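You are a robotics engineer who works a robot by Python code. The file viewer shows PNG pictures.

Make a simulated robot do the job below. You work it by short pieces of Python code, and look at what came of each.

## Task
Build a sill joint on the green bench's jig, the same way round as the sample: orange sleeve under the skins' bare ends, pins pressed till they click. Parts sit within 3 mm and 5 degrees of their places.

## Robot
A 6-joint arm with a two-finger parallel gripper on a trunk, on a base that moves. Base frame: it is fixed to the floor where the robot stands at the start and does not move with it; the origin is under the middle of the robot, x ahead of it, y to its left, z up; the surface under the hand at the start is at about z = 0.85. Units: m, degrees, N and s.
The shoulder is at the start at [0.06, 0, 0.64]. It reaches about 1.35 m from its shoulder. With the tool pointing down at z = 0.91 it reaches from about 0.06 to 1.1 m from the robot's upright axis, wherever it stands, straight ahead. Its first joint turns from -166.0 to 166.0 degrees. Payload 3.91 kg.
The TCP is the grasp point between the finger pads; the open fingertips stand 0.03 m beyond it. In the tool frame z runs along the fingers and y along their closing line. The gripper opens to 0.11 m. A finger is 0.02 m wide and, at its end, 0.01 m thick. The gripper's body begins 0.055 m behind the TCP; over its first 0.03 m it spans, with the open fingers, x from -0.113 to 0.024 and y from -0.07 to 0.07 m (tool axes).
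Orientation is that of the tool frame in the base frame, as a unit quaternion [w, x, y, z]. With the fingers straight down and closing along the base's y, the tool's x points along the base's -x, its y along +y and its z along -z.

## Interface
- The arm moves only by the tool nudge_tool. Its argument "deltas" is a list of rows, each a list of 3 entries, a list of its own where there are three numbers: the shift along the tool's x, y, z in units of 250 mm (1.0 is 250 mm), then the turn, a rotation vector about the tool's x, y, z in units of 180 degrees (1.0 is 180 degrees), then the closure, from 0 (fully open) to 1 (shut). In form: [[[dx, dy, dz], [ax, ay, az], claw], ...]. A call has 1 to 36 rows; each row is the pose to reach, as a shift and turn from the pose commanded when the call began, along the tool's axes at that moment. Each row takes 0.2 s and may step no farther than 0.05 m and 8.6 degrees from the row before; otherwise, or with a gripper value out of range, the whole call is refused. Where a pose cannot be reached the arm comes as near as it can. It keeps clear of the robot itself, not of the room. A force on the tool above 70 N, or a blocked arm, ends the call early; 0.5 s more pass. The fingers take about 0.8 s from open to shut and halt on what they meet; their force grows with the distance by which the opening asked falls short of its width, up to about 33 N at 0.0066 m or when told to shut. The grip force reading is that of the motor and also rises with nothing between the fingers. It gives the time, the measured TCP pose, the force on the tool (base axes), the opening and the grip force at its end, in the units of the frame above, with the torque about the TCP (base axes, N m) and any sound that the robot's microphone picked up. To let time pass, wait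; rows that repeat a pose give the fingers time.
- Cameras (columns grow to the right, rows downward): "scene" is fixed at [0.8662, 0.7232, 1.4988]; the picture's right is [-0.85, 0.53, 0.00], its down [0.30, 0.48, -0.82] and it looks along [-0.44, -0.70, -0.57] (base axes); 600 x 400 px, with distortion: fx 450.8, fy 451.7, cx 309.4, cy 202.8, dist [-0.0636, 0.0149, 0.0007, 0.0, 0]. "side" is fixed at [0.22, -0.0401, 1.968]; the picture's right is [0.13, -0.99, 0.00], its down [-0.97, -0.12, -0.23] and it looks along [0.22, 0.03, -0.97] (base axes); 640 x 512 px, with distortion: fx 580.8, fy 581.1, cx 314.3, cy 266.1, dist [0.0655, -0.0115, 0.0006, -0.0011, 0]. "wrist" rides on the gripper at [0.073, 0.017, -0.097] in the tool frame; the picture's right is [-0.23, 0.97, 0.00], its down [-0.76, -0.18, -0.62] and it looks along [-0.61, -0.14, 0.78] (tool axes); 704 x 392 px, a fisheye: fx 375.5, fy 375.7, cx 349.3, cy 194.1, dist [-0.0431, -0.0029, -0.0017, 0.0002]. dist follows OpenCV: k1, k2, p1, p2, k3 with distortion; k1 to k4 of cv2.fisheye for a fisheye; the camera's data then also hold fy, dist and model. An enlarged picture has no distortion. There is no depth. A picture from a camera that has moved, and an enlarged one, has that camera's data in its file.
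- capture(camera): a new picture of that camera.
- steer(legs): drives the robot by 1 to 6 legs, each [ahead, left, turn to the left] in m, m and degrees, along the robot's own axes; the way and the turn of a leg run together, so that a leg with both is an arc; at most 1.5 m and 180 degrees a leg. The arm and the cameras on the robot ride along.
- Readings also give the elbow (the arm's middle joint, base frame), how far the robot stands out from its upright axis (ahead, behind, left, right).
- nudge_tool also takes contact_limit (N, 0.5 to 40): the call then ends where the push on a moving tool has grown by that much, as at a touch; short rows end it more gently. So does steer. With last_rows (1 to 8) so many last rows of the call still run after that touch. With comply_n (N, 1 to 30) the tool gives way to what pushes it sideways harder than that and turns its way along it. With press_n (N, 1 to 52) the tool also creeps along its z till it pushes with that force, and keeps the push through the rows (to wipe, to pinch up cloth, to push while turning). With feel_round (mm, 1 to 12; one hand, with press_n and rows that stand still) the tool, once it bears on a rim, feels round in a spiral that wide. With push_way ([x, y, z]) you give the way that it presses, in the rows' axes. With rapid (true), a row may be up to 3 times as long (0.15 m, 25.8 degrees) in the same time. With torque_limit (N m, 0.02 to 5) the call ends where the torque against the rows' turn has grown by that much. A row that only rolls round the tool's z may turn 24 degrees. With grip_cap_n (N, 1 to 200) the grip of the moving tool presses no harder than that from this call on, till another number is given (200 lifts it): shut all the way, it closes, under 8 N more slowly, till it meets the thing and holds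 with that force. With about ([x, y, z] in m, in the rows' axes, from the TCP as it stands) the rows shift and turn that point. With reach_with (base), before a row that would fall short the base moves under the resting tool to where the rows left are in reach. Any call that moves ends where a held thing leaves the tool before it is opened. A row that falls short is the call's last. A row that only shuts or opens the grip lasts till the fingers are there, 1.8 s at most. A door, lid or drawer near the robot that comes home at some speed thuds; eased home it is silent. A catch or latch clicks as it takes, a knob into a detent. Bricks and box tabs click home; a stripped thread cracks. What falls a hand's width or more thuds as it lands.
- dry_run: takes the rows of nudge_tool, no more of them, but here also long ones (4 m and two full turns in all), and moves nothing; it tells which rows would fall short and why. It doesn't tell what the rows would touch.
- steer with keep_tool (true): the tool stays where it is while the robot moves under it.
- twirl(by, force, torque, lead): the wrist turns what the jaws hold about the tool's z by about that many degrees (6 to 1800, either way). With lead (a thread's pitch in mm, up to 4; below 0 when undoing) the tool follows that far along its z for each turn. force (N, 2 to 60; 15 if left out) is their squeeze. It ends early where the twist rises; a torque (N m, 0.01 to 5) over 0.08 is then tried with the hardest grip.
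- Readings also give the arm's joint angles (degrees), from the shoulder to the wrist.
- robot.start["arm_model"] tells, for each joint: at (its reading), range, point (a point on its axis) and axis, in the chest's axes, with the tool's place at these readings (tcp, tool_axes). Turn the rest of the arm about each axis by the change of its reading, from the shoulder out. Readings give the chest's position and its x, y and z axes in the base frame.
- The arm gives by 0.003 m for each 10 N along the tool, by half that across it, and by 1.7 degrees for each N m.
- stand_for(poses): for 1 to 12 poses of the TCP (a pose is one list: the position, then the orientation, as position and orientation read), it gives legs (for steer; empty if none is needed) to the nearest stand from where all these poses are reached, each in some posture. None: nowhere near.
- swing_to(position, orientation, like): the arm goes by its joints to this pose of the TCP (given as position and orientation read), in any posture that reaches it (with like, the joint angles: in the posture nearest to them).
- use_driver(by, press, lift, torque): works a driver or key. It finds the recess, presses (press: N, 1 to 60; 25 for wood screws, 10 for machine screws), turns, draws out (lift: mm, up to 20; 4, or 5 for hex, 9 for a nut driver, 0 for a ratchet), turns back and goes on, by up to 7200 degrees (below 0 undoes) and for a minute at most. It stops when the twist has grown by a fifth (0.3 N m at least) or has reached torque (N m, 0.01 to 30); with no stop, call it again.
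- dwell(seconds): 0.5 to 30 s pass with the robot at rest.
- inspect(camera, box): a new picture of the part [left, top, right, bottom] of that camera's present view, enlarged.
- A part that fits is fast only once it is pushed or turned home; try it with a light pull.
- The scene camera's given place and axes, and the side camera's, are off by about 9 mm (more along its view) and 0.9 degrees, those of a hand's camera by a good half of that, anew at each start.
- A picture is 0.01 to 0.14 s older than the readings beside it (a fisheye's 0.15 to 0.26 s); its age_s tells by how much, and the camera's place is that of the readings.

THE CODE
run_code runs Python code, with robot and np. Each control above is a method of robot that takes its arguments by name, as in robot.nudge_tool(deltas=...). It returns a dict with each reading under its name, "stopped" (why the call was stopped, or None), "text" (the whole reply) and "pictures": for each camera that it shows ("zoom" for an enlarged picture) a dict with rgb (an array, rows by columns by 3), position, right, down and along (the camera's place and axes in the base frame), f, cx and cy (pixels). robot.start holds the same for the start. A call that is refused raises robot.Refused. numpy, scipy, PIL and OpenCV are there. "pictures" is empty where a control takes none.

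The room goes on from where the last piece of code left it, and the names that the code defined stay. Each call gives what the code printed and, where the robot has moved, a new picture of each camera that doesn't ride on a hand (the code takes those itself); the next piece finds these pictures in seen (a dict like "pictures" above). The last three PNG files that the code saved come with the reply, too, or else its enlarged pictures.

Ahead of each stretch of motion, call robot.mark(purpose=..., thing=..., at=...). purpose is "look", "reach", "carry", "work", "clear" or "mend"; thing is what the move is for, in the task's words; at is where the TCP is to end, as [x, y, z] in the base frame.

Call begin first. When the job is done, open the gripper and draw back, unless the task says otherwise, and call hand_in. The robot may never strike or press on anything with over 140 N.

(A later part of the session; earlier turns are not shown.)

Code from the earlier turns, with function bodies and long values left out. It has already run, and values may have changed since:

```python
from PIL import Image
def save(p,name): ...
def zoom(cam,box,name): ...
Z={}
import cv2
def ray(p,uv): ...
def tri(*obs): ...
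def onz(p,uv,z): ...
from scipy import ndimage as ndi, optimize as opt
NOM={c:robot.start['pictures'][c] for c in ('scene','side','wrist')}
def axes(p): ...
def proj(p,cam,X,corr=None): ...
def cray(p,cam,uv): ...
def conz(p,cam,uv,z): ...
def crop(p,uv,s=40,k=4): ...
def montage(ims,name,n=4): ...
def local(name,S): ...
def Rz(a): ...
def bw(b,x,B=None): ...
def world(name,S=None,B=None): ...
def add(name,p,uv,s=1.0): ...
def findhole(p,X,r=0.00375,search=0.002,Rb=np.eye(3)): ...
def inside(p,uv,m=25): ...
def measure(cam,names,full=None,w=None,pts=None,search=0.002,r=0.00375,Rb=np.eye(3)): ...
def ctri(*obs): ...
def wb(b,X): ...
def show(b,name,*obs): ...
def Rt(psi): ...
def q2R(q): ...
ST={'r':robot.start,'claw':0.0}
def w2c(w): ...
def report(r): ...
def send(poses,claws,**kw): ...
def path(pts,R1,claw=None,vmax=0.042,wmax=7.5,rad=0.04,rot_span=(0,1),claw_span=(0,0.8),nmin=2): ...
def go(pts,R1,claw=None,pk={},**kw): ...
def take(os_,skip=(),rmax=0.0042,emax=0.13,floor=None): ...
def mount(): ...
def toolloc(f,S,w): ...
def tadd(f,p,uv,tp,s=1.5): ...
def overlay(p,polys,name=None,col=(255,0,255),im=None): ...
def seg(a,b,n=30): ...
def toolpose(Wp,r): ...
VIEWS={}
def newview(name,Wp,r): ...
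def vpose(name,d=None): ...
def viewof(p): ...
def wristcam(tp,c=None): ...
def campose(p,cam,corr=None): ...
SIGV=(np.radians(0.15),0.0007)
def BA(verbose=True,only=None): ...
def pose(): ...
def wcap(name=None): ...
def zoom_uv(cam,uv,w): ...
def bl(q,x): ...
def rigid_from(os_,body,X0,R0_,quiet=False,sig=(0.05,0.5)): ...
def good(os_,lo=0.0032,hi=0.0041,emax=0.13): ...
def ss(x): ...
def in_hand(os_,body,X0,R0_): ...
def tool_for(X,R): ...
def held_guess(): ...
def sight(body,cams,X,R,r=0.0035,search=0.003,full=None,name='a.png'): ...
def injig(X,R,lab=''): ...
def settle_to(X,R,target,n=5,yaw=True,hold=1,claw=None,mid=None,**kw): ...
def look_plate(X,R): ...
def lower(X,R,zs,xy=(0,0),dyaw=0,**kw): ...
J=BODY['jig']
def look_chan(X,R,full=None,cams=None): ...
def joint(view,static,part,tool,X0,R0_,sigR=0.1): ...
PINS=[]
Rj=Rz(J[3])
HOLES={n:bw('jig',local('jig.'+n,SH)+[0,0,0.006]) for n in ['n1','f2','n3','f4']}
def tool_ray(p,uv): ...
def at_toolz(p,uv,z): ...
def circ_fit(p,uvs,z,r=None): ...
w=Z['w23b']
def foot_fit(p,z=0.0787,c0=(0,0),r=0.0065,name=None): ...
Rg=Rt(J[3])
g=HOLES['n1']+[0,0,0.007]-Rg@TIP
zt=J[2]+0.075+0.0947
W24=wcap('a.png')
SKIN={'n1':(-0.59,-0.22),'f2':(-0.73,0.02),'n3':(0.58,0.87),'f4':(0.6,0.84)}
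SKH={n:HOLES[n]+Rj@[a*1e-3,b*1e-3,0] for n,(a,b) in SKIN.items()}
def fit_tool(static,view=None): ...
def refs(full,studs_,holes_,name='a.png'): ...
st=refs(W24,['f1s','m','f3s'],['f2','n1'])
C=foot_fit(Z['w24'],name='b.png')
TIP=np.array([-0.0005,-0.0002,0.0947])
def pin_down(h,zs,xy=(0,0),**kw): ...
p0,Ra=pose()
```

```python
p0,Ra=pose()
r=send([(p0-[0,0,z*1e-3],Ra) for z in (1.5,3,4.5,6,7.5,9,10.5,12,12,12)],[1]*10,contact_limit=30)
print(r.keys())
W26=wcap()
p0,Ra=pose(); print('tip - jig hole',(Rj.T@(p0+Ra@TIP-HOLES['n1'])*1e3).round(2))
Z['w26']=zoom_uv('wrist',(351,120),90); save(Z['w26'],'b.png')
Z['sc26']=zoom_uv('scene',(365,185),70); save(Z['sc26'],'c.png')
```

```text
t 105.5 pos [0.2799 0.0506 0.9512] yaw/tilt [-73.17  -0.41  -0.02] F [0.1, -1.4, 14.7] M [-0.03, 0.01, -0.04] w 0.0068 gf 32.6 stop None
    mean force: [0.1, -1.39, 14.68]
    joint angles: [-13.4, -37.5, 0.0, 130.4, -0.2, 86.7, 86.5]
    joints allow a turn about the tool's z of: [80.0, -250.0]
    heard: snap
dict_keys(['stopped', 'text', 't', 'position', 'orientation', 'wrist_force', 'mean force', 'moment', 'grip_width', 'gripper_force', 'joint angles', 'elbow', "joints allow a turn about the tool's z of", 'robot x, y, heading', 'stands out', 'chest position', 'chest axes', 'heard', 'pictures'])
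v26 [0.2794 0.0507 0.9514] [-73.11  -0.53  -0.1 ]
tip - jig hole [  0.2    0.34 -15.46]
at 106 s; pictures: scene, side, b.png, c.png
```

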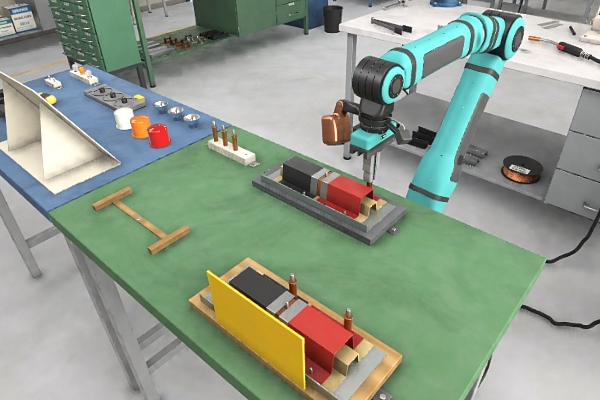

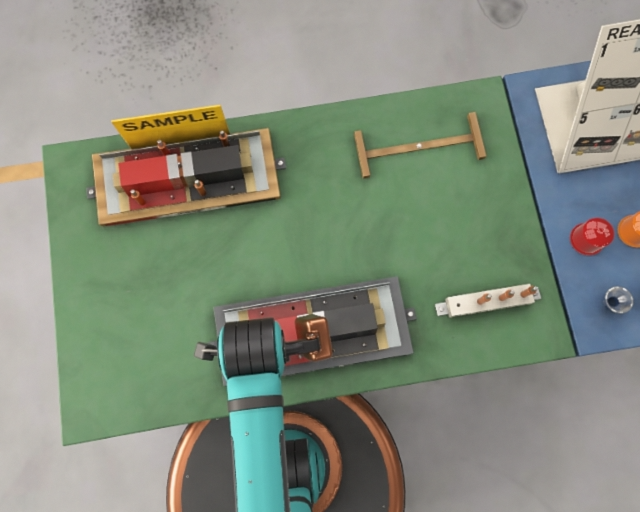

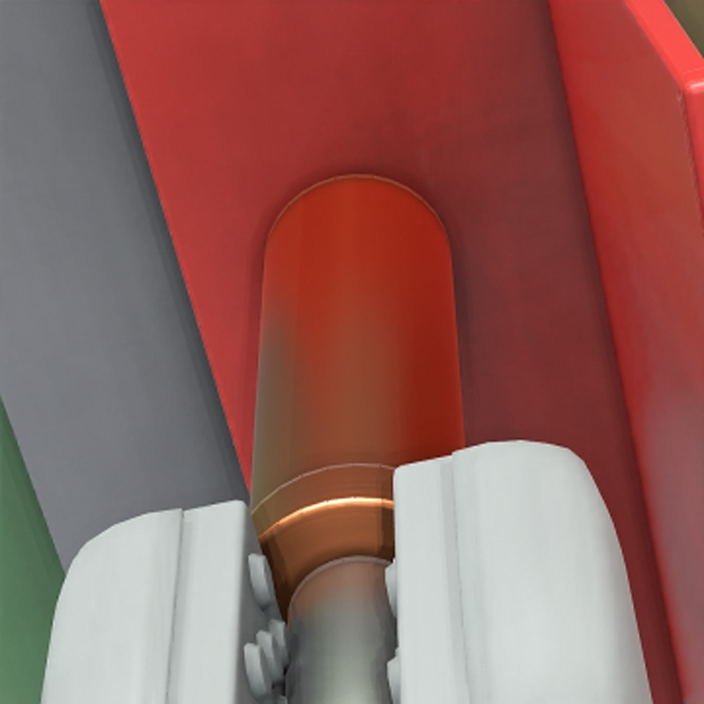

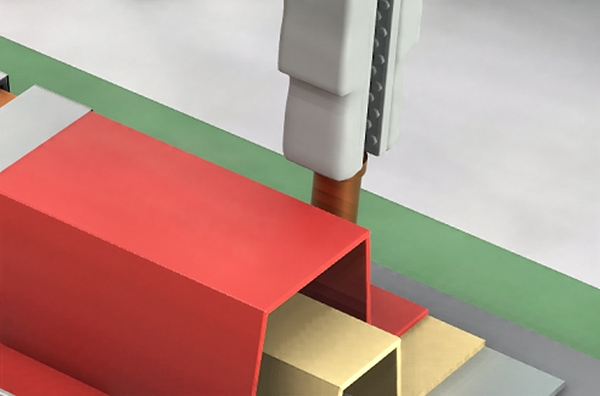

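```python
p0,Ra=pose()
r=send([(p0+[0,0,z*1e-3],Ra) for z in (3,6,8,8,8,8)],[1]*6)
```

```text
t 106.8 pos [0.2801 0.0503 0.9516] yaw/tilt [-73.01  -0.16   0.02] F [0.2, 1.6, -9.0] M [0.03, 0.05, 0.01] w 0.0068 gf 33.1 stop None
    mean force: [0.13, 0.47, -9.25]
    joint angles: [-13.1, -37.5, 0.0, 130.4, 0.0, 86.9, 86.2]
    joints allow a turn about the tool's z of: [80.0, -250.0]
at 107 s; pictures: scene, side
```

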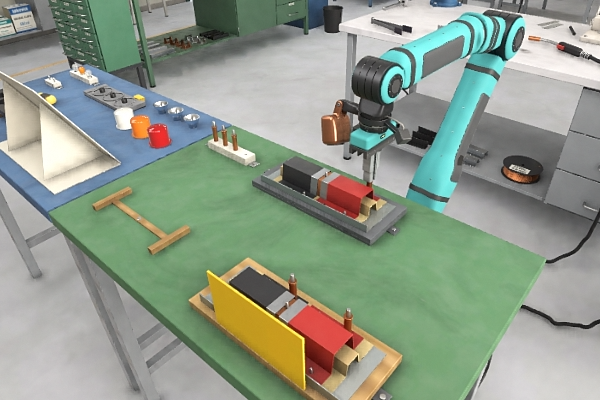

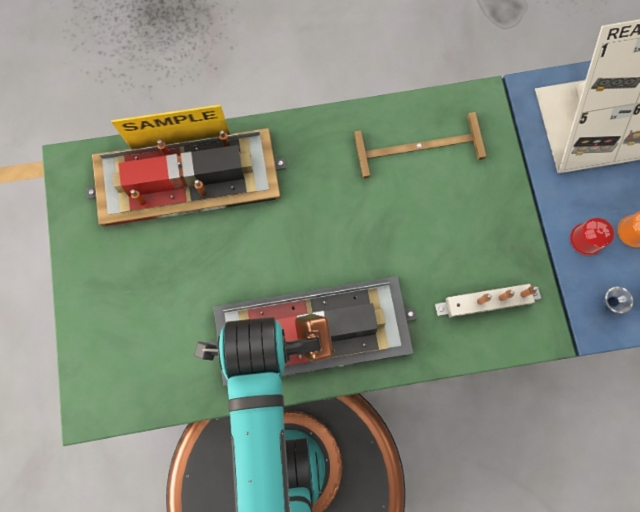

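```python
def release_and_fetch(i,prev,nxt):
    p0,Ra=pose()
    robot.mark(purpose='clear',thing=prev,at=list(map(float,p0+[0,0,0.035])))
    send([(p0,Ra)],[w2c(0.022)])
    g=PINS[i]+[0,0,0.0185]
    robot.mark(purpose='reach',thing=nxt,at=list(map(float,g)))
    p0,Ra=pose()
    go([np.r_[p0[:2],0.99],np.r_[g[:2],0.99],g],Rt(J[3]),w2c(0.026),pk=dict(rad=[0.02,0.022],vmax=0.036))
    Wp=wcap(); w=zoom_uv('wrist',(345,140),150); save(w,'b.png')
    p0,Ra=pose(); print('pin - tcp by readings',(Rj.T@(PINS[i]-p0)*1e3).round(1))
    return Wp,w
def pin_top(Wp,i):
    o,t=measure('wrist',['rack.p%d'%(i+1)],full=Wp,pts={'rack.p%d'%(i+1):PINS[i]-[0,0,0.016]},r=0.00775,search=0.0024,w=90)
    return o,t
W27,w=release_and_fetch(1,'first pin','second pin')
```

```text
t 108.2 pos [0.2794 0.0499 0.9521] yaw/tilt [-73.01  -0.16   0.02] F [-0.7, 0.2, -0.4] M [-0.01, 0.01, 0.01] w 0.0218 gf 0.0 stop None
    mean force: [-0.15, 0.22, -1.1]
    joint angles: [-13.0, -37.5, 0.0, 130.3, 0.0, 86.9, 86.1]
    joints allow a turn about the tool's z of: [80.0, -250.0]
t 112.4 pos [ 0.4435 -0.3317  0.9527] yaw/tilt [-73.17  -0.02  -0.16] F [0.1, 0.9, 0.3] M [0.06, 0.02, -0.01] w 0.0255 gf 0.1 stop None
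    joint angles: [41.0, -8.2, 0.0, 110.9, 0.0, 77.2, 32.3]
    joints allow a turn about the tool's z of: [140.0, -200.0]
v27 [ 0.4428 -0.332   0.9526] [-73.24  -0.01  -0.04]
pin - tcp by readings [  1.1   1.4 -20.1]
at 112 s; pictures: scene, side, b.png
```

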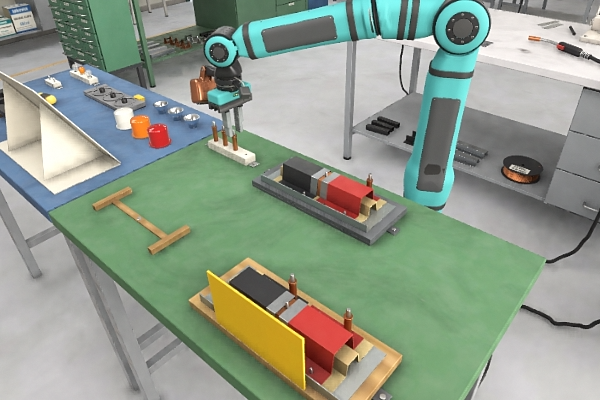

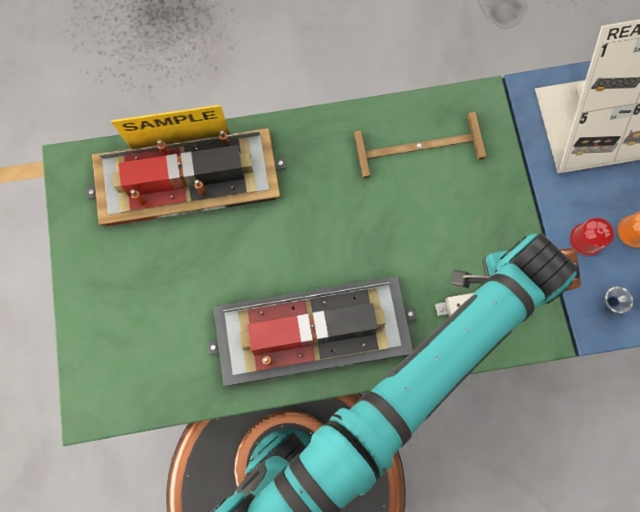

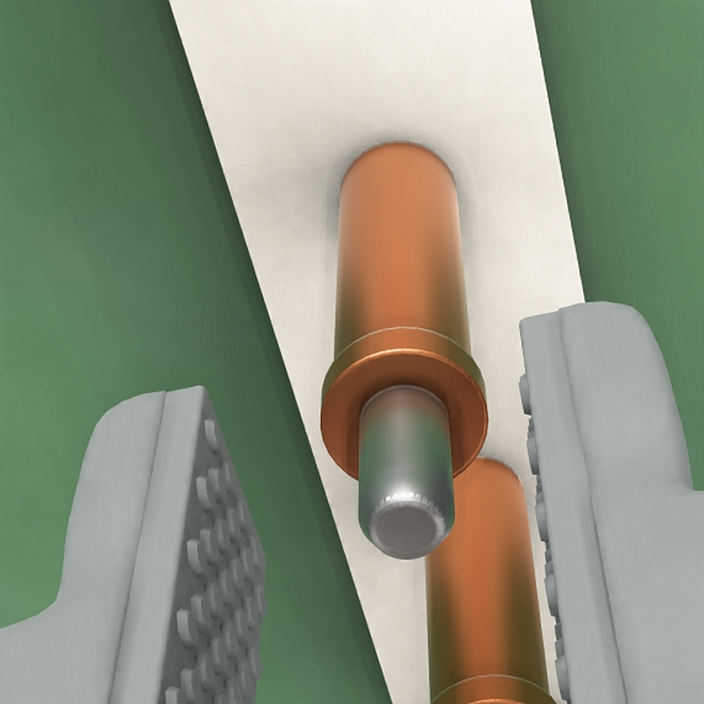

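```python
def grip_pin(w,top,collar):
    p0,Ra=pose(); P=(conz(w,'wrist',top,0.9325)+conz(w,'wrist',collar,0.9165))/2; P[2]=0.9165
    print('collar - tcp',(Rj.T@(P-p0)*1e3).round(1))
    g=P+[0,0,0.0328]; c=ST['claw']
    send([((p0+g)/2,Ra),(g,Ra),(g,Ra),(g,Ra),(g,Ra),(g,Ra)],[c,c,c,1,1,1])
def carry_pin(h,name,studs_,holes_):
    robot.mark(purpose='carry',thing=name,at=list(map(float,HOLES[h]+[0,0,0.078])))
    Rg=Rt(J[3]); g=HOLES[h]+[0,0,0.008]-Rg@np.array([0,0,0.0947])
    p0,Ra=pose(); zt=J[2]+0.082+0.0947
    go([np.r_[p0[:2],zt],np.r_[g[:2],zt],g],Rg,pk=dict(rad=[0.03,0.016],vmax=0.03))
    Wp=wcap(); w=zoom_uv('wrist',(351,100),70)
    st=refs(Wp,studs_,holes_); fit_tool(st)
    C=foot_fit(w,name='b.png'); print('foot',C*1e3)
    save(Wp,'c.png')
    return Wp,w,st,C
grip_pin(w,(407,528),(404.5,420))
W28,w,st,C=carry_pin('f2','second pin',['m','n2s'],['f2'])
```

```text
collar - tcp [  2.    1.4 -36.1]
t 113.9 pos [ 0.4448 -0.334   0.9499] yaw/tilt [-73.17   0.07  -0.09] F [0.2, 0.1, -0.4] M [0.01, 0.02, 0.01] w 0.0064 gf 33.0 stop None
    mean force: [0.14, -0.37, 0.12]
    joint angles: [41.0, -7.9, 0.0, 110.8, 0.0, 77.0, 32.3]
    joints allow a turn about the tool's z of: [140.0, -200.0]
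t 118.4 pos [0.3855 0.0223 0.9765] yaw/tilt [-73.17   0.07  -0.09] F [0.3, -0.1, -0.8] M [0.0, 0.0, 0.02] w 0.0064 gf 33.5 stop None
    joint angles: [-3.8, -26.5, 0.0, 122.2, -0.1, 84.3, 77.1]
    joints allow a turn about the tool's z of: [90.0, -250.0]
v28 [0.3855 0.0216 0.9773] [-73.22   0.02  -0.06]
res [0.09 0.06] corr [0.02 0.02 0.01] [ 0.1  0.5 -0.4]
foot [ 0.64 -0.06 78.7 ]
at 118 s; pictures: scene, side, a.png, b.png, c.png
```

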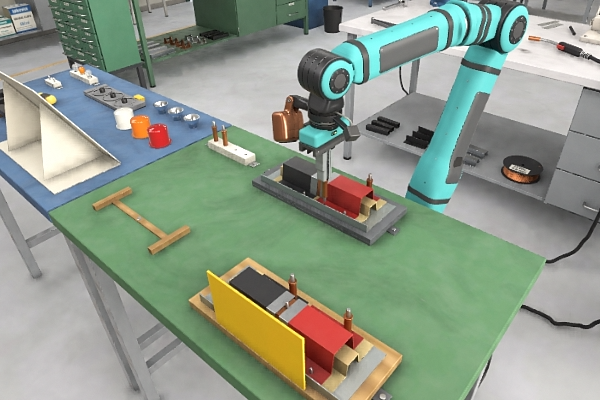

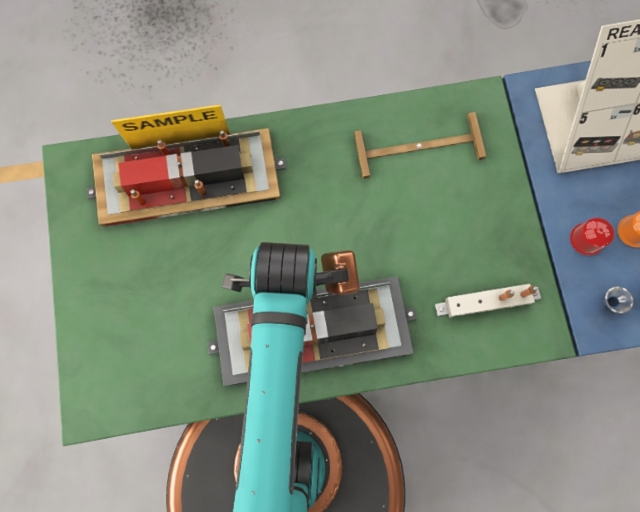

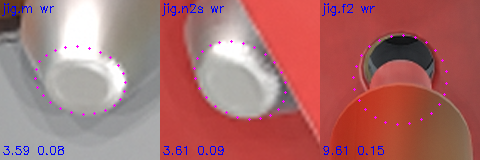

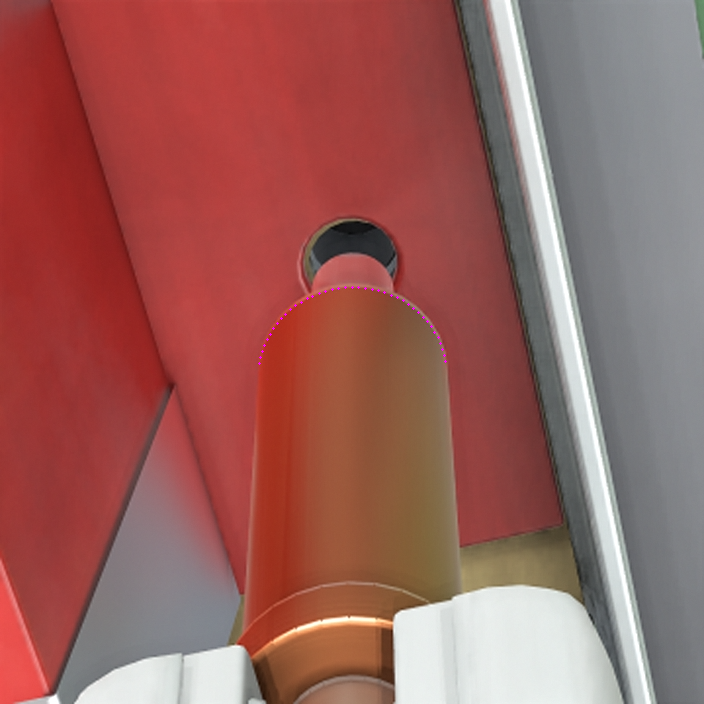

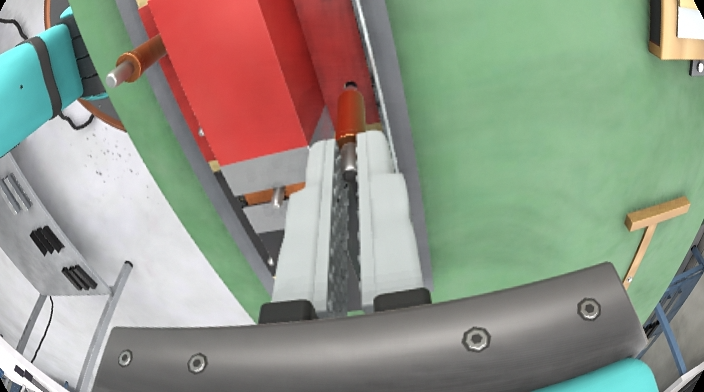

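```python
st.append((w,(351,262.5),SKH['f2'],1e-4)); fit_tool(st)
TIP=np.array([C[0]+0.0003,C[1]+0.0001,0.0947])
p0,Ra=pose(); print('tip - jig hole',(Rj.T@(p0+Ra@TIP-HOLES['f2'])*1e3).round(2))
sc=zoom_uv('scene',proj(NOM['scene'],'scene',HOLES['f2']+[0,0,0.025]),50)
th=np.linspace(0,2*np.pi,24); ring=np.stack([np.cos(th),np.sin(th),0*th],1)
def pin_rings(): 
    p0,Ra=pose(); return [p0+(ring*r+[TIP[0],TIP[1],z])@Ra.T for r,z in ((0.0015,TIP[2]),(0.0065,TIP[2]-0.016),(0.00775,TIP[2]-0.062))]
overlay(sc,pin_rings()+[SKH['f2']+ring*0.0038],'a.png',col=(0,255,255))
```

```text
res [0.12 0.03 0.04] corr [0.05 0.07 0.09] [-0.   0.5 -0.6]
tip - jig hole [-3.5   0.78  9.9 ]
at 118 s; pictures: a.png
```

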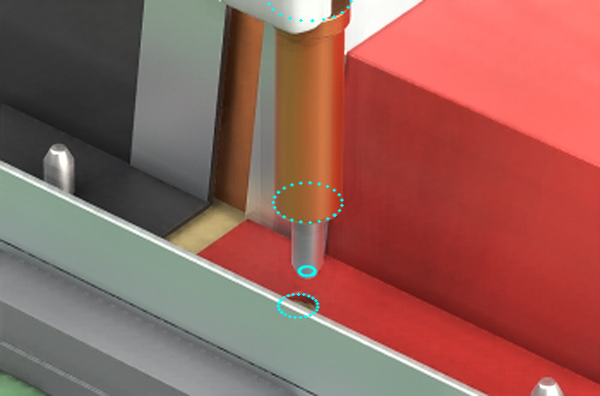

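```python
TIP=np.array([0.0007,0.0,0.0951])
def pin_down(h,zs,xy=(0,0),**kw):
    p0,Ra=pose(); tip=p0+Ra@TIP; ps=[]
    for i,z in enumerate(zs):
        d=HOLES[h]+Rj@[xy[0],xy[1],z*1e-3]-tip; a=min(1,(i+1)/2); ps.append((p0+np.r_[d[:2]*a,d[2]],Ra))
    return send(ps,[1]*len(ps),**kw)
robot.mark(purpose='work',thing='second pin',at=list(map(float,HOLES['f2']+[0,0,0.078])))
pin_down('f2',[8,5.5,3,1,-0.5,-2,-4,-6,-8,-10],xy=(-0.0002,0),contact_limit=6)
W29=wcap()
p0,Ra=pose(); print('tip - jig hole',(Rj.T@(p0+Ra@TIP-HOLES['f2'])*1e3).round(2))
sc=zoom_uv('scene',proj(NOM['scene'],'scene',HOLES['f2']+[0,0,0.025]),50); save(sc,'a.png')
```

```text
t 120.8 pos [0.3868 0.0175 0.9565] yaw/tilt [-73.17  -0.14   0.18] F [1.2, 1.0, 5.3] M [0.13, -0.08, 0.03] w 0.0064 gf 33.3 stop None
    joint angles: [-3.0, -26.5, 0.0, 124.2, 0.1, 82.1, 76.3]
    joints allow a turn about the tool's z of: [90.0, -240.0]
v29 [0.3858 0.0173 0.957 ] [-73.3   -0.05   0.09]
tip - jig hole [  1.42  -0.07 -10.26]
at 121 s; pictures: scene, side, a.png
```

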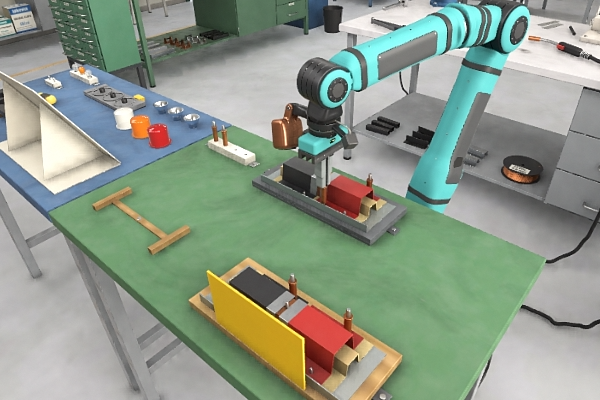

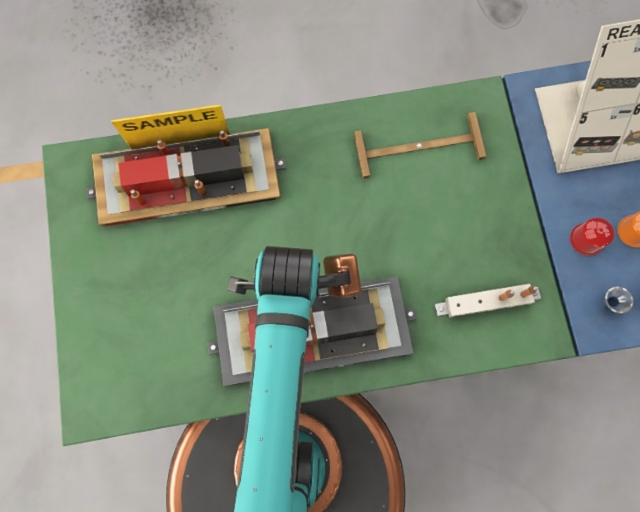

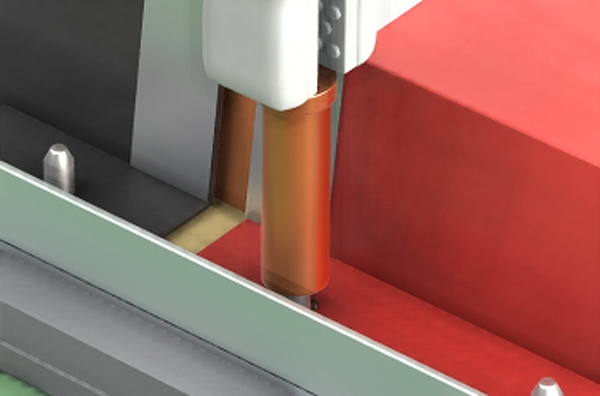

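```python
def press(depth=11.0,side=(0,0)):
    p0,Ra=pose(); zs=list(np.arange(1.5,depth,1.5))+[depth]*3; s=Rj@[side[0],side[1],0]
    return send([(p0+s-[0,0,z*1e-3],Ra) for z in zs],[1]*len(zs),contact_limit=30)
def pull(r):
    f=(r.get('mean force') or r['wrist_force'])[2]; dz=(f+5.0)/3.0
    p0,Ra=pose(); return send([(p0+[0,0,z*1e-3],Ra) for z in (dz*0.4,dz*0.8,dz,dz,dz)],[1]*5)
r=press(10.5,(-0.0006,0))
p0,Ra=pose(); print('tip - jig hole',(Rj.T@(p0+Ra@TIP-HOLES['f2'])*1e3).round(2))
if 'heard' in r: r=pull(r)
sc=zoom_uv('scene',proj(NOM['scene'],'scene',HOLES['f2']+[0,0,0.025]),50); save(sc,'a.png')
```

```text
t 122.7 pos [0.3869 0.0181 0.9498] yaw/tilt [-73.17   0.    -0.  ] F [-0.1, 0.5, 15.7] M [0.02, 0.03, -0.01] w 0.0064 gf 32.7 stop None
    mean force: [-0.2, 0.18, 14.61]
    joint angles: [-3.1, -26.3, 0.0, 124.8, 0.0, 81.4, 76.4]
    joints allow a turn about the tool's z of: [90.0, -240.0]
    heard: snap
tip - jig hole [  1.05   1.05 -17.46]
t 123.8 pos [0.3868 0.018  0.9498] yaw/tilt [-73.17  -0.16   0.02] F [1.3, 1.0, -0.8] M [0.01, -0.08, 0.02] w 0.0064 gf 32.8 stop None
    mean force: [1.07, 1.02, 0.62]
    joint angles: [-3.1, -26.4, 0.0, 124.9, 0.0, 81.5, 76.3]
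    joints allow a turn about the tool's z of: [90.0, -240.0]
at 124 s; pictures: scene, side, a.png
```

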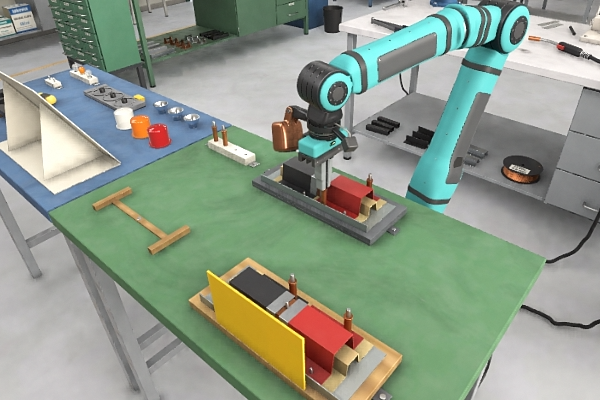

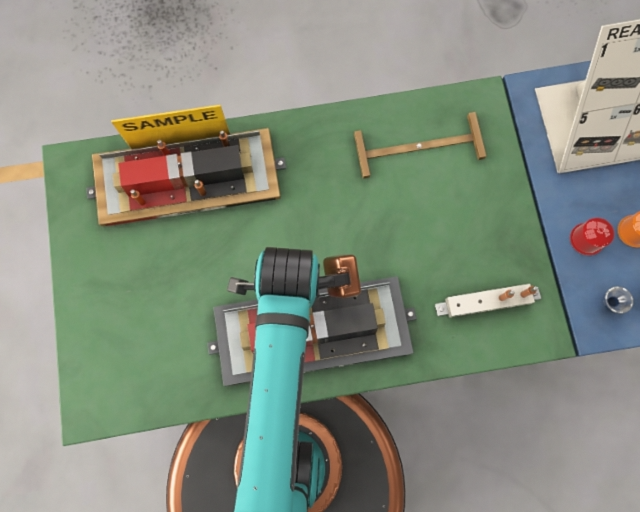

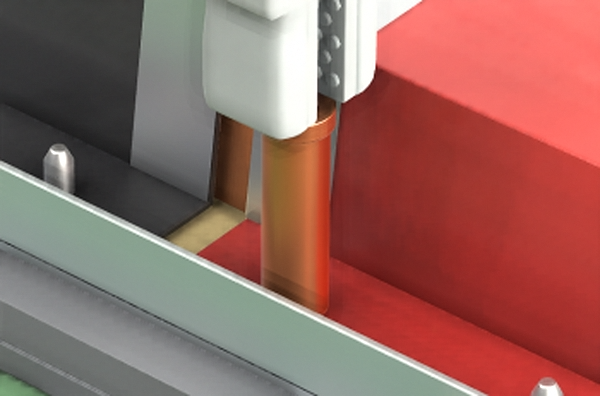

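```python
p0,Ra=pose()
r=send([(p0+[0,0,z*1e-3],Ra) for z in (1.2,2.3,2.3,2.3)],[1]*4)
if (r.get('mean force') or r['wrist_force'])[2]<-2.5 and r['position'][2]-p0[2]<0.0013:
    W30,w=release_and_fetch(2,'second pin','third pin')
```

```text
t 124.7 pos [0.3867 0.018  0.9498] yaw/tilt [-73.17   0.    -0.  ] F [1.4, 1.2, -6.1] M [0.06, -0.13, -0.01] w 0.0064 gf 33.3 stop None
    mean force: [1.55, 1.18, -5.81]
    joint angles: [-3.1, -26.5, 0.0, 124.9, 0.0, 81.5, 76.3]
    joints allow a turn about the tool's z of: [90.0, -240.0]
t 126.8 pos [0.3864 0.0167 0.9508] yaw/tilt [-73.17  -0.23   0.12] F [-0.4, 0.1, -0.3] M [0.01, 0.0, 0.02] w 0.0214 gf 0.0 stop None
    mean force: [0.23, 0.13, -0.08]
    joint angles: [-3.0, -26.5, 0.0, 125.0, 0.1, 81.3, 76.2]
    joints allow a turn about the tool's z of: [90.0, -240.0]
t 131.0 pos [ 0.4557 -0.3708  0.9531] yaw/tilt [-73.26   0.18   0.14] F [-0.2, -0.8, -0.5] M [0.0, -0.03, 0.0] w 0.0254 gf 0.0 stop None
    joint angles: [43.2, -4.8, 0.0, 107.4, 0.0, 77.6, 30.0]
    joints allow a turn about the tool's z of: [140.0, -200.0]
v30 [ 0.4551 -0.3708  0.9539] [-73.23   0.22   0.17]
pin - tcp by readings [  2.3   1.1 -21.4]
at 131 s; pictures: scene, side, b.png
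```

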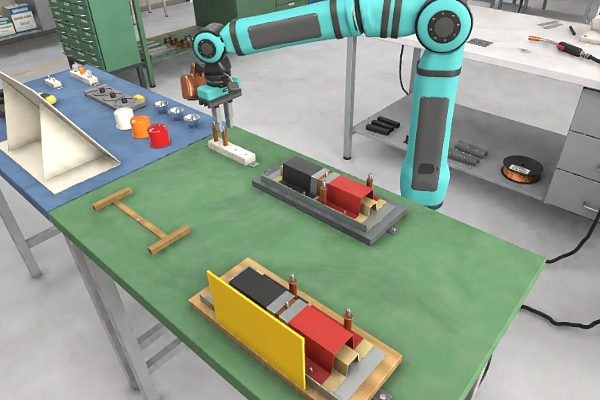

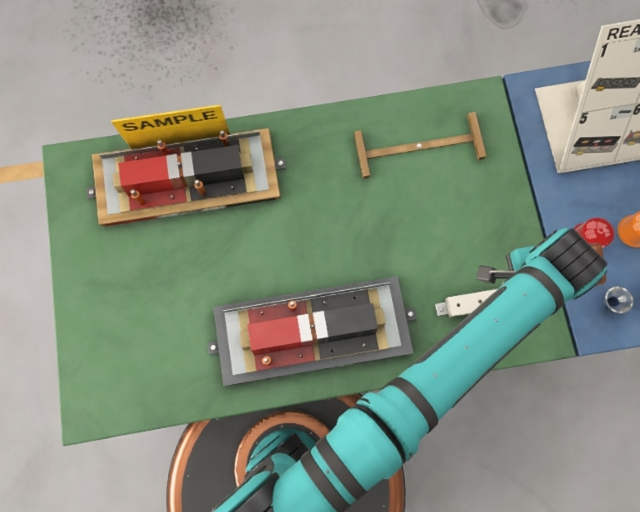

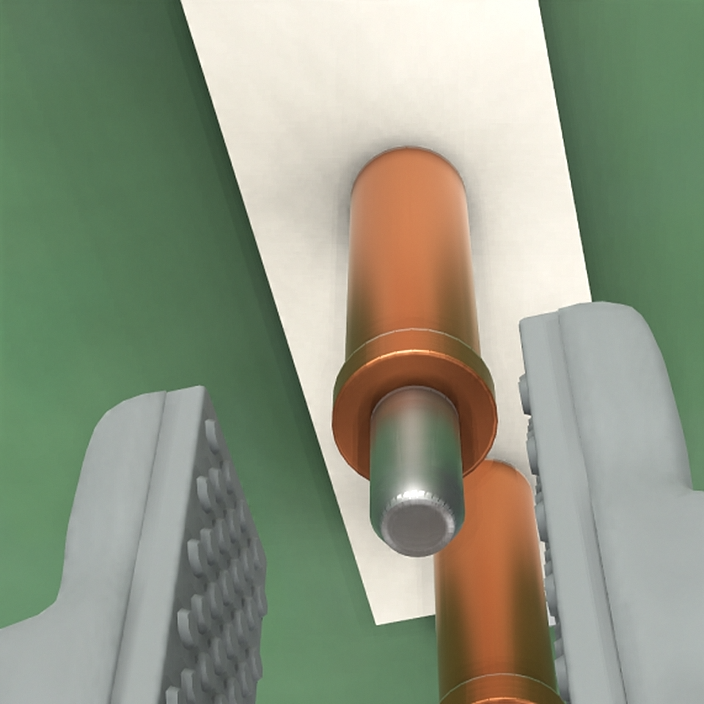

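```python
grip_pin(w,(417.5,526),(415,420))
W31,w,st,C=carry_pin('n3','third pin',['m','f3s'],['f4'])
```

```text
collar - tcp [  2.8   2.  -37.4]
t 132.5 pos [ 0.4582 -0.3755  0.95  ] yaw/tilt [-73.33   0.23   0.46] F [0.7, 0.3, 0.2] M [0.0, -0.03, 0.03] w 0.0066 gf 33.0 stop None
    mean force: [-0.22, 0.27, 0.33]
    joint angles: [43.3, -4.2, 0.0, 107.3, 0.0, 77.3, 30.0]
    joints allow a turn about the tool's z of: [140.0, -200.0]
t 137.5 pos [ 0.3162 -0.0645  0.9704] yaw/tilt [-72.75   0.06  -0.67] F [0.8, -0.2, 0.0] M [0.0, -0.03, 0.01] w 0.0066 gf 33.3 stop None
    joint angles: [13.7, -33.2, 0.0, 126.4, -0.6, 86.6, 59.1]
    joints allow a turn about the tool's z of: [110.0, -230.0]
v31 [ 0.3157 -0.065   0.9712] [-72.79  -0.06  -0.54]
res [0.03 0.03 0.02] corr [0.04 0.03 0.06] [-0.4  1.1 -0.4]
foot [ 0.88 -0.22 78.7 ]
at 137 s; pictures: scene, side, a.png, b.png, c.png
```

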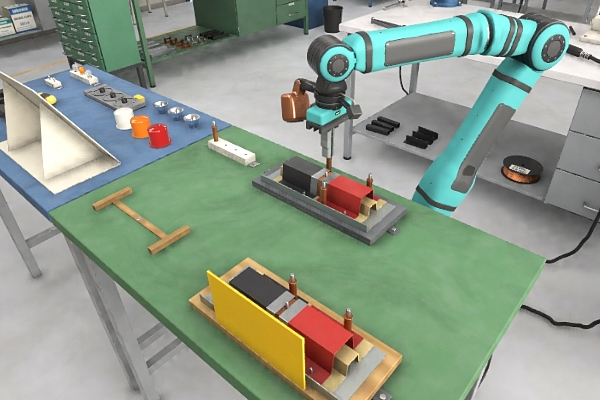

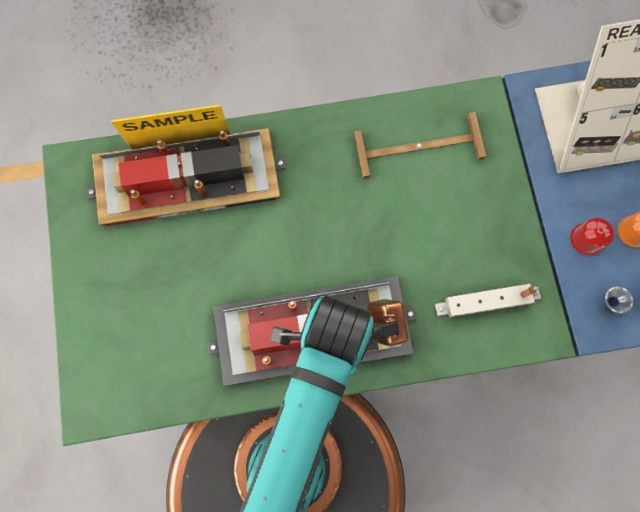

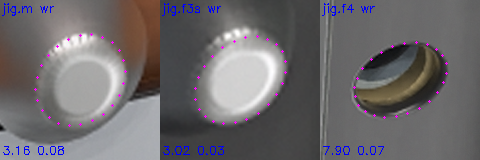

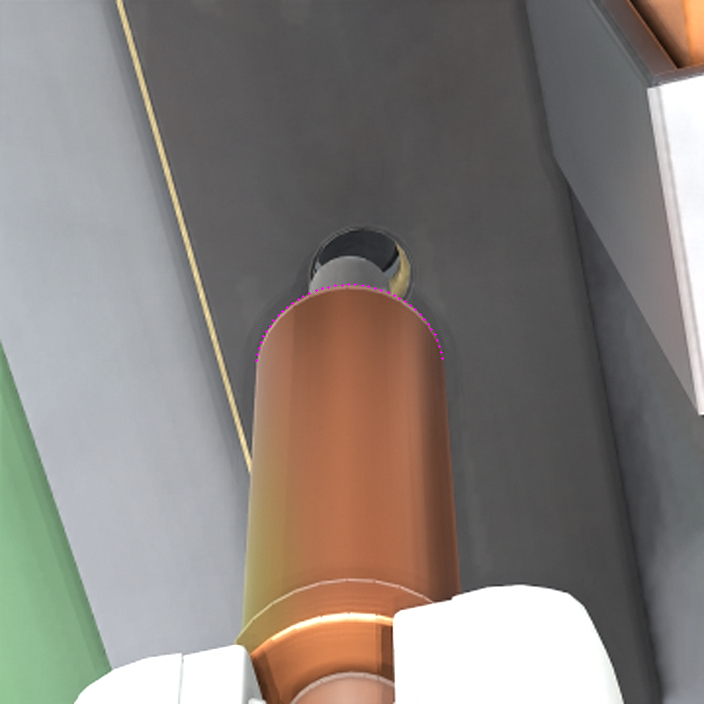

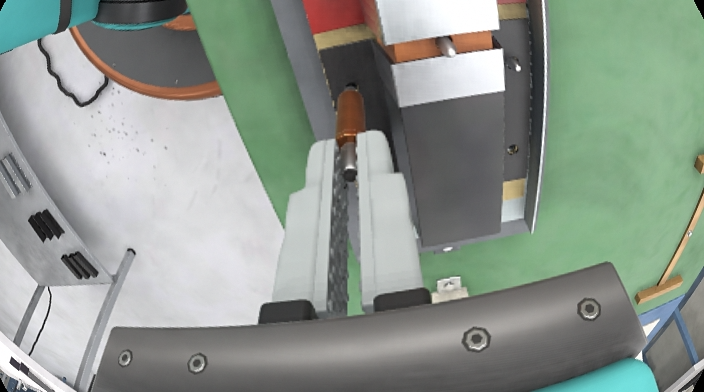

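```python
st.append((w,(362,276),SKH['n3'],1e-4)); fit_tool(st)
TIP=np.array([0.0006,-0.0002,0.0953])
p0,Ra=pose(); e=Rj.T@(p0+Ra@TIP-HOLES['n3'])*1e3; print('tip - jig hole',e.round(2))
robot.mark(purpose='work',thing='third pin',at=list(map(float,HOLES['n3']+[0,0,0.078])))
z0=e[2]
pin_down('n3',[z0-0.3,z0-1,(z0-1)/2,-0.5,-2,-4,-6,-8,-10],xy=(0.0002,0.0002),contact_limit=6)
W32=wcap()
p0,Ra=pose(); print('tip - jig hole',(Rj.T@(p0+Ra@TIP-HOLES['n3'])*1e3).round(2))
save(zoom_uv('wrist',(351,110),90),'b.png')
```

```text
res [0.04 0.02 0.05 0.03] corr [0.08 0.01 0.01] [-0.5  1.2 -0.3]
tip - jig hole [-0.75  0.26  3.47]
t 139.7 pos [ 0.3162 -0.0652  0.9604] yaw/tilt [-72.76  -0.3   -0.36] F [1.4, 2.0, 3.4] M [0.17, -0.05, -0.02] w 0.0066 gf 33.1 stop None
    joint angles: [14.3, -33.3, 0.0, 127.7, -0.3, 85.3, 58.6]
    joints allow a turn about the tool's z of: [110.0, -230.0]
v32 [ 0.3149 -0.066   0.9601] [-72.8   -0.11  -0.32]
tip - jig hole [ 1.04 -0.46 -7.39]
at 140 s; pictures: scene, side, b.png
```

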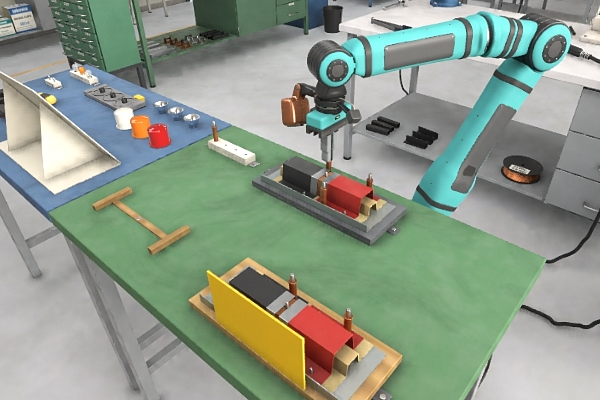

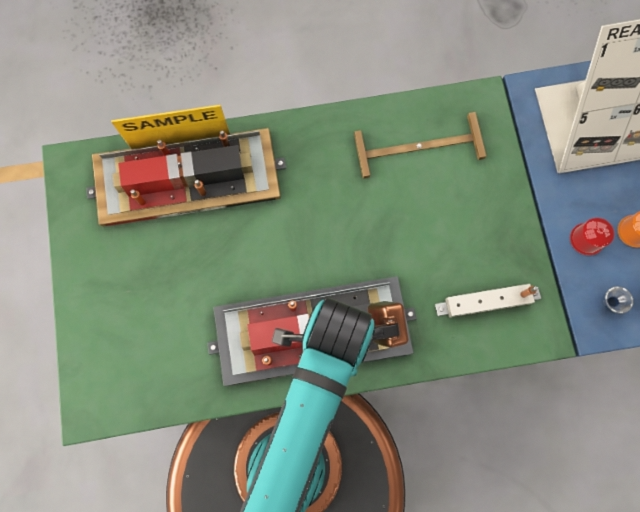

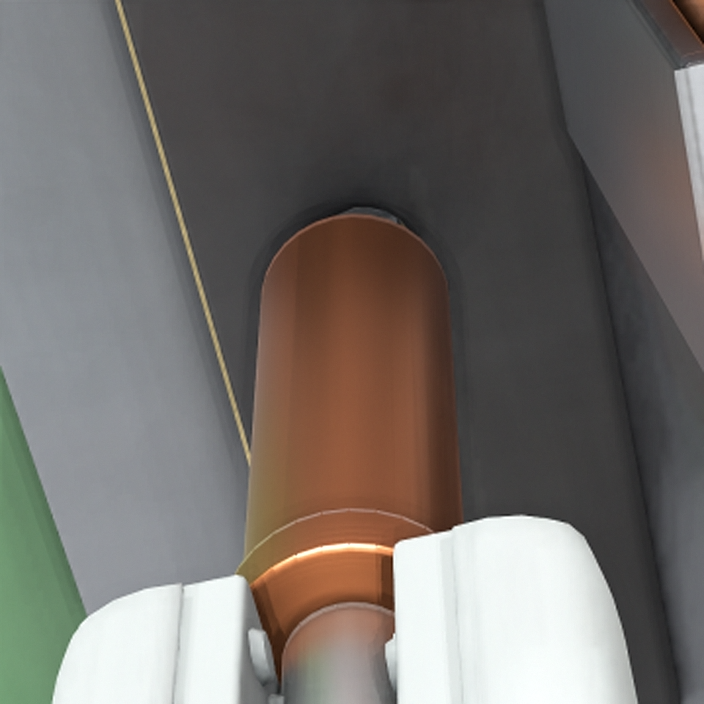

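```python
def pull(r,k=2.4):
    f=(r.get('mean force') or r['wrist_force'])[2]; dz=(f+5.0)/k
    p0,Ra=pose(); return send([(p0+[0,0,z*1e-3],Ra) for z in (dz*0.4,dz*0.8,dz,dz,dz)],[1]*5)
r=press(12.5,(-0.0006,0.0004))
p0,Ra=pose(); print('tip - jig hole',(Rj.T@(p0+Ra@TIP-HOLES['n3'])*1e3).round(2))
if 'heard' in r: r=pull(r,2.6)
W33=wcap(); save(zoom_uv('wrist',(351,110),90),'b.png')
```

```text
t 142.1 pos [ 0.316  -0.0659  0.9499] yaw/tilt [-72.75  -0.1   -0.64] F [0.5, 0.2, 16.0] M [-0.01, -0.03, 0.03] w 0.0066 gf 32.7 stop None
    mean force: [1.05, -0.63, 16.21]
    joint angles: [13.9, -33.3, 0.0, 128.6, -0.5, 84.3, 59.0]
    joints allow a turn about the tool's z of: [110.0, -230.0]
    heard: snap
tip - jig hole [  1.81   0.46 -17.56]
t 143.2 pos [ 0.3142 -0.0646  0.9509] yaw/tilt [-72.76  -0.28  -0.78] F [3.2, -1.2, -8.3] M [-0.02, -0.25, -0.04] w 0.0066 gf 32.5 stop None
    mean force: [3.11, -1.42, -7.19]
    joint angles: [13.8, -33.6, 0.0, 128.7, -0.6, 84.3, 59.1]
    joints allow a turn about the tool's z of: [110.0, -230.0]
v33 [ 0.314  -0.0643  0.9514] [-72.8   -0.4   -0.66]
at 143 s; pictures: scene, side, b.png
```

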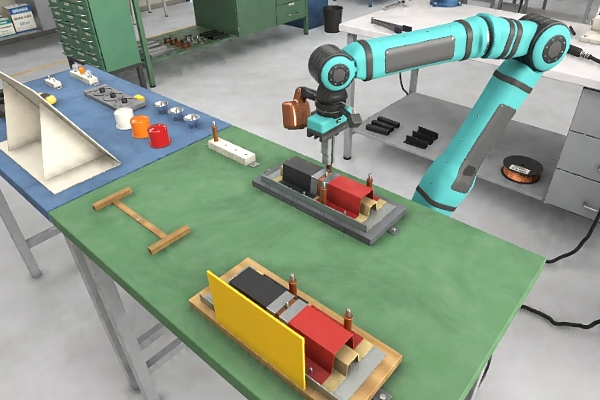

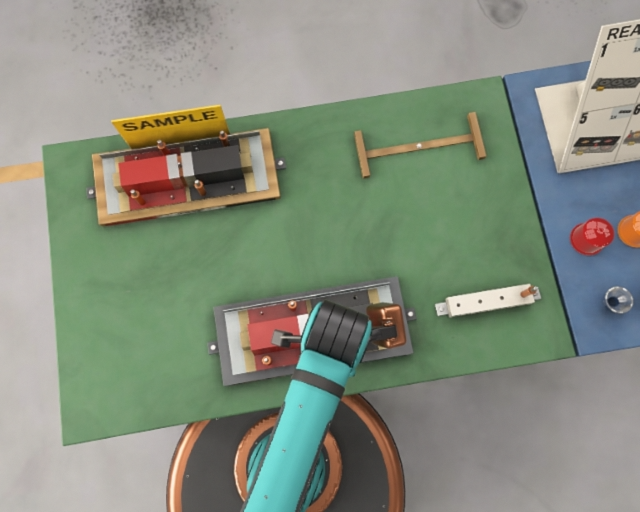

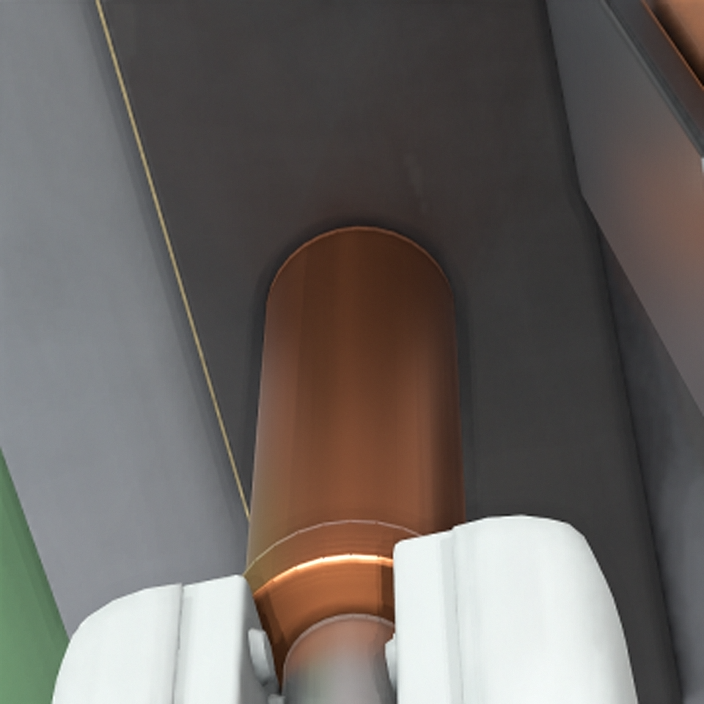

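```python
W34,w=release_and_fetch(3,'third pin','fourth pin')
```

```text
t 145.1 pos [ 0.3148 -0.0645  0.9507] yaw/tilt [-72.76  -0.56  -0.98] F [-0.3, 0.6, -0.2] M [0.0, 0.0, 0.0] w 0.0215 gf 0.1 stop None
    mean force: [0.09, -0.1, -0.42]
    joint angles: [13.7, -33.6, 0.0, 128.8, -0.7, 84.2, 59.2]
    joints allow a turn about the tool's z of: [110.0, -230.0]
t 149.2 pos [ 0.4706 -0.4109  0.9509] yaw/tilt [-72.92   0.65   0.48] F [0.2, 0.3, 0.3] M [0.02, -0.01, -0.01] w 0.0256 gf 0.0 stop None
    joint angles: [45.1, -0.8, 0.0, 103.6, -0.1, 77.8, 27.8]
    joints allow a turn about the tool's z of: [140.0, -200.0]
v34 [ 0.4705 -0.4118  0.9505] [-72.92   0.58   0.4 ]
pin - tcp by readings [  0.8  -1.6 -18. ]
at 149 s; pictures: scene, side, b.png
```

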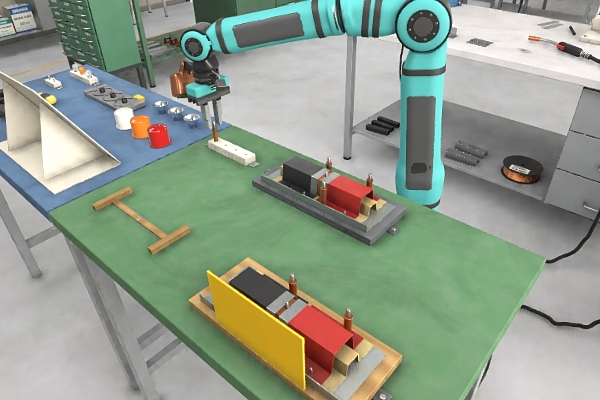

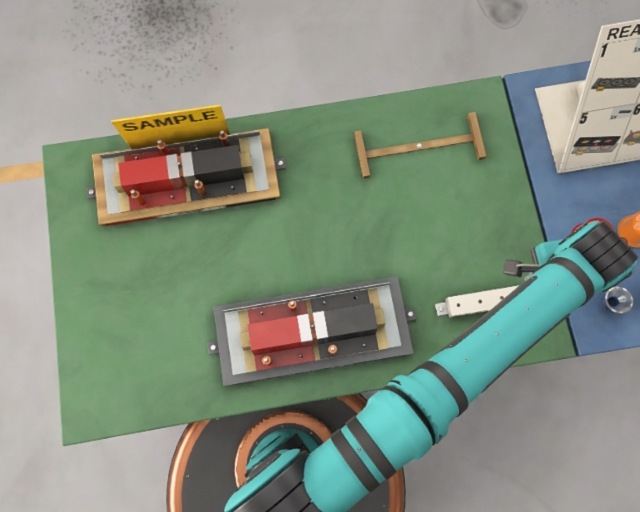

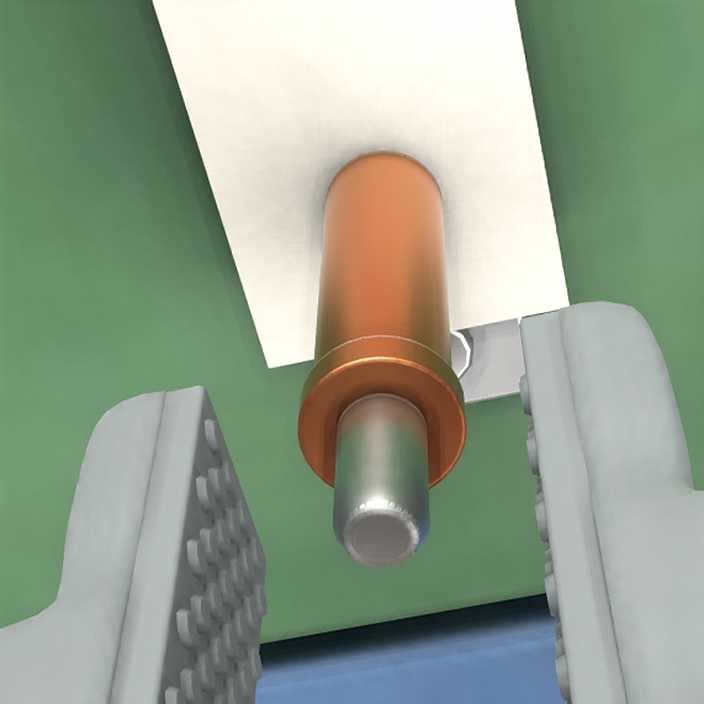

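```python
grip_pin(w,(381,537),(382,428))
W35,w,st,C=carry_pin('f4','fourth pin',['n4s','f3s'],[])
```

```text
collar - tcp [  0.6  -0.7 -34. ]
t 150.6 pos [ 0.4697 -0.4134  0.9496] yaw/tilt [-72.92   0.65   0.48] F [-0.1, -0.3, -0.5] M [0.01, 0.02, 0.01] w 0.0064 gf 33.0 stop None
    mean force: [0.05, -0.17, 0.01]
    joint angles: [45.3, -0.8, 0.0, 103.7, 0.0, 77.7, 27.7]
    joints allow a turn about the tool's z of: [140.0, -200.0]
t 155.4 pos [ 0.4208 -0.0952  0.9742] yaw/tilt [-73.33   0.07  -0.09] F [-0.9, -1.0, -0.8] M [0.0, -0.01, -0.01] w 0.0064 gf 33.1 stop None
    joint angles: [14.8, -21.7, 0.0, 119.5, 0.0, 82.3, 58.6]
    joints allow a turn about the tool's z of: [110.0, -230.0]
v35 [ 0.4207 -0.0955  0.9744] [-73.29   0.08   0.12]
out jig.f3s
res [0.05] corr [ 0.04 -0.   -0.04] [-0.3  0.8 -0.3]
foot [-1.2   0.02 78.7 ]
at 155 s; pictures: scene, side, a.png, b.png, c.png
```

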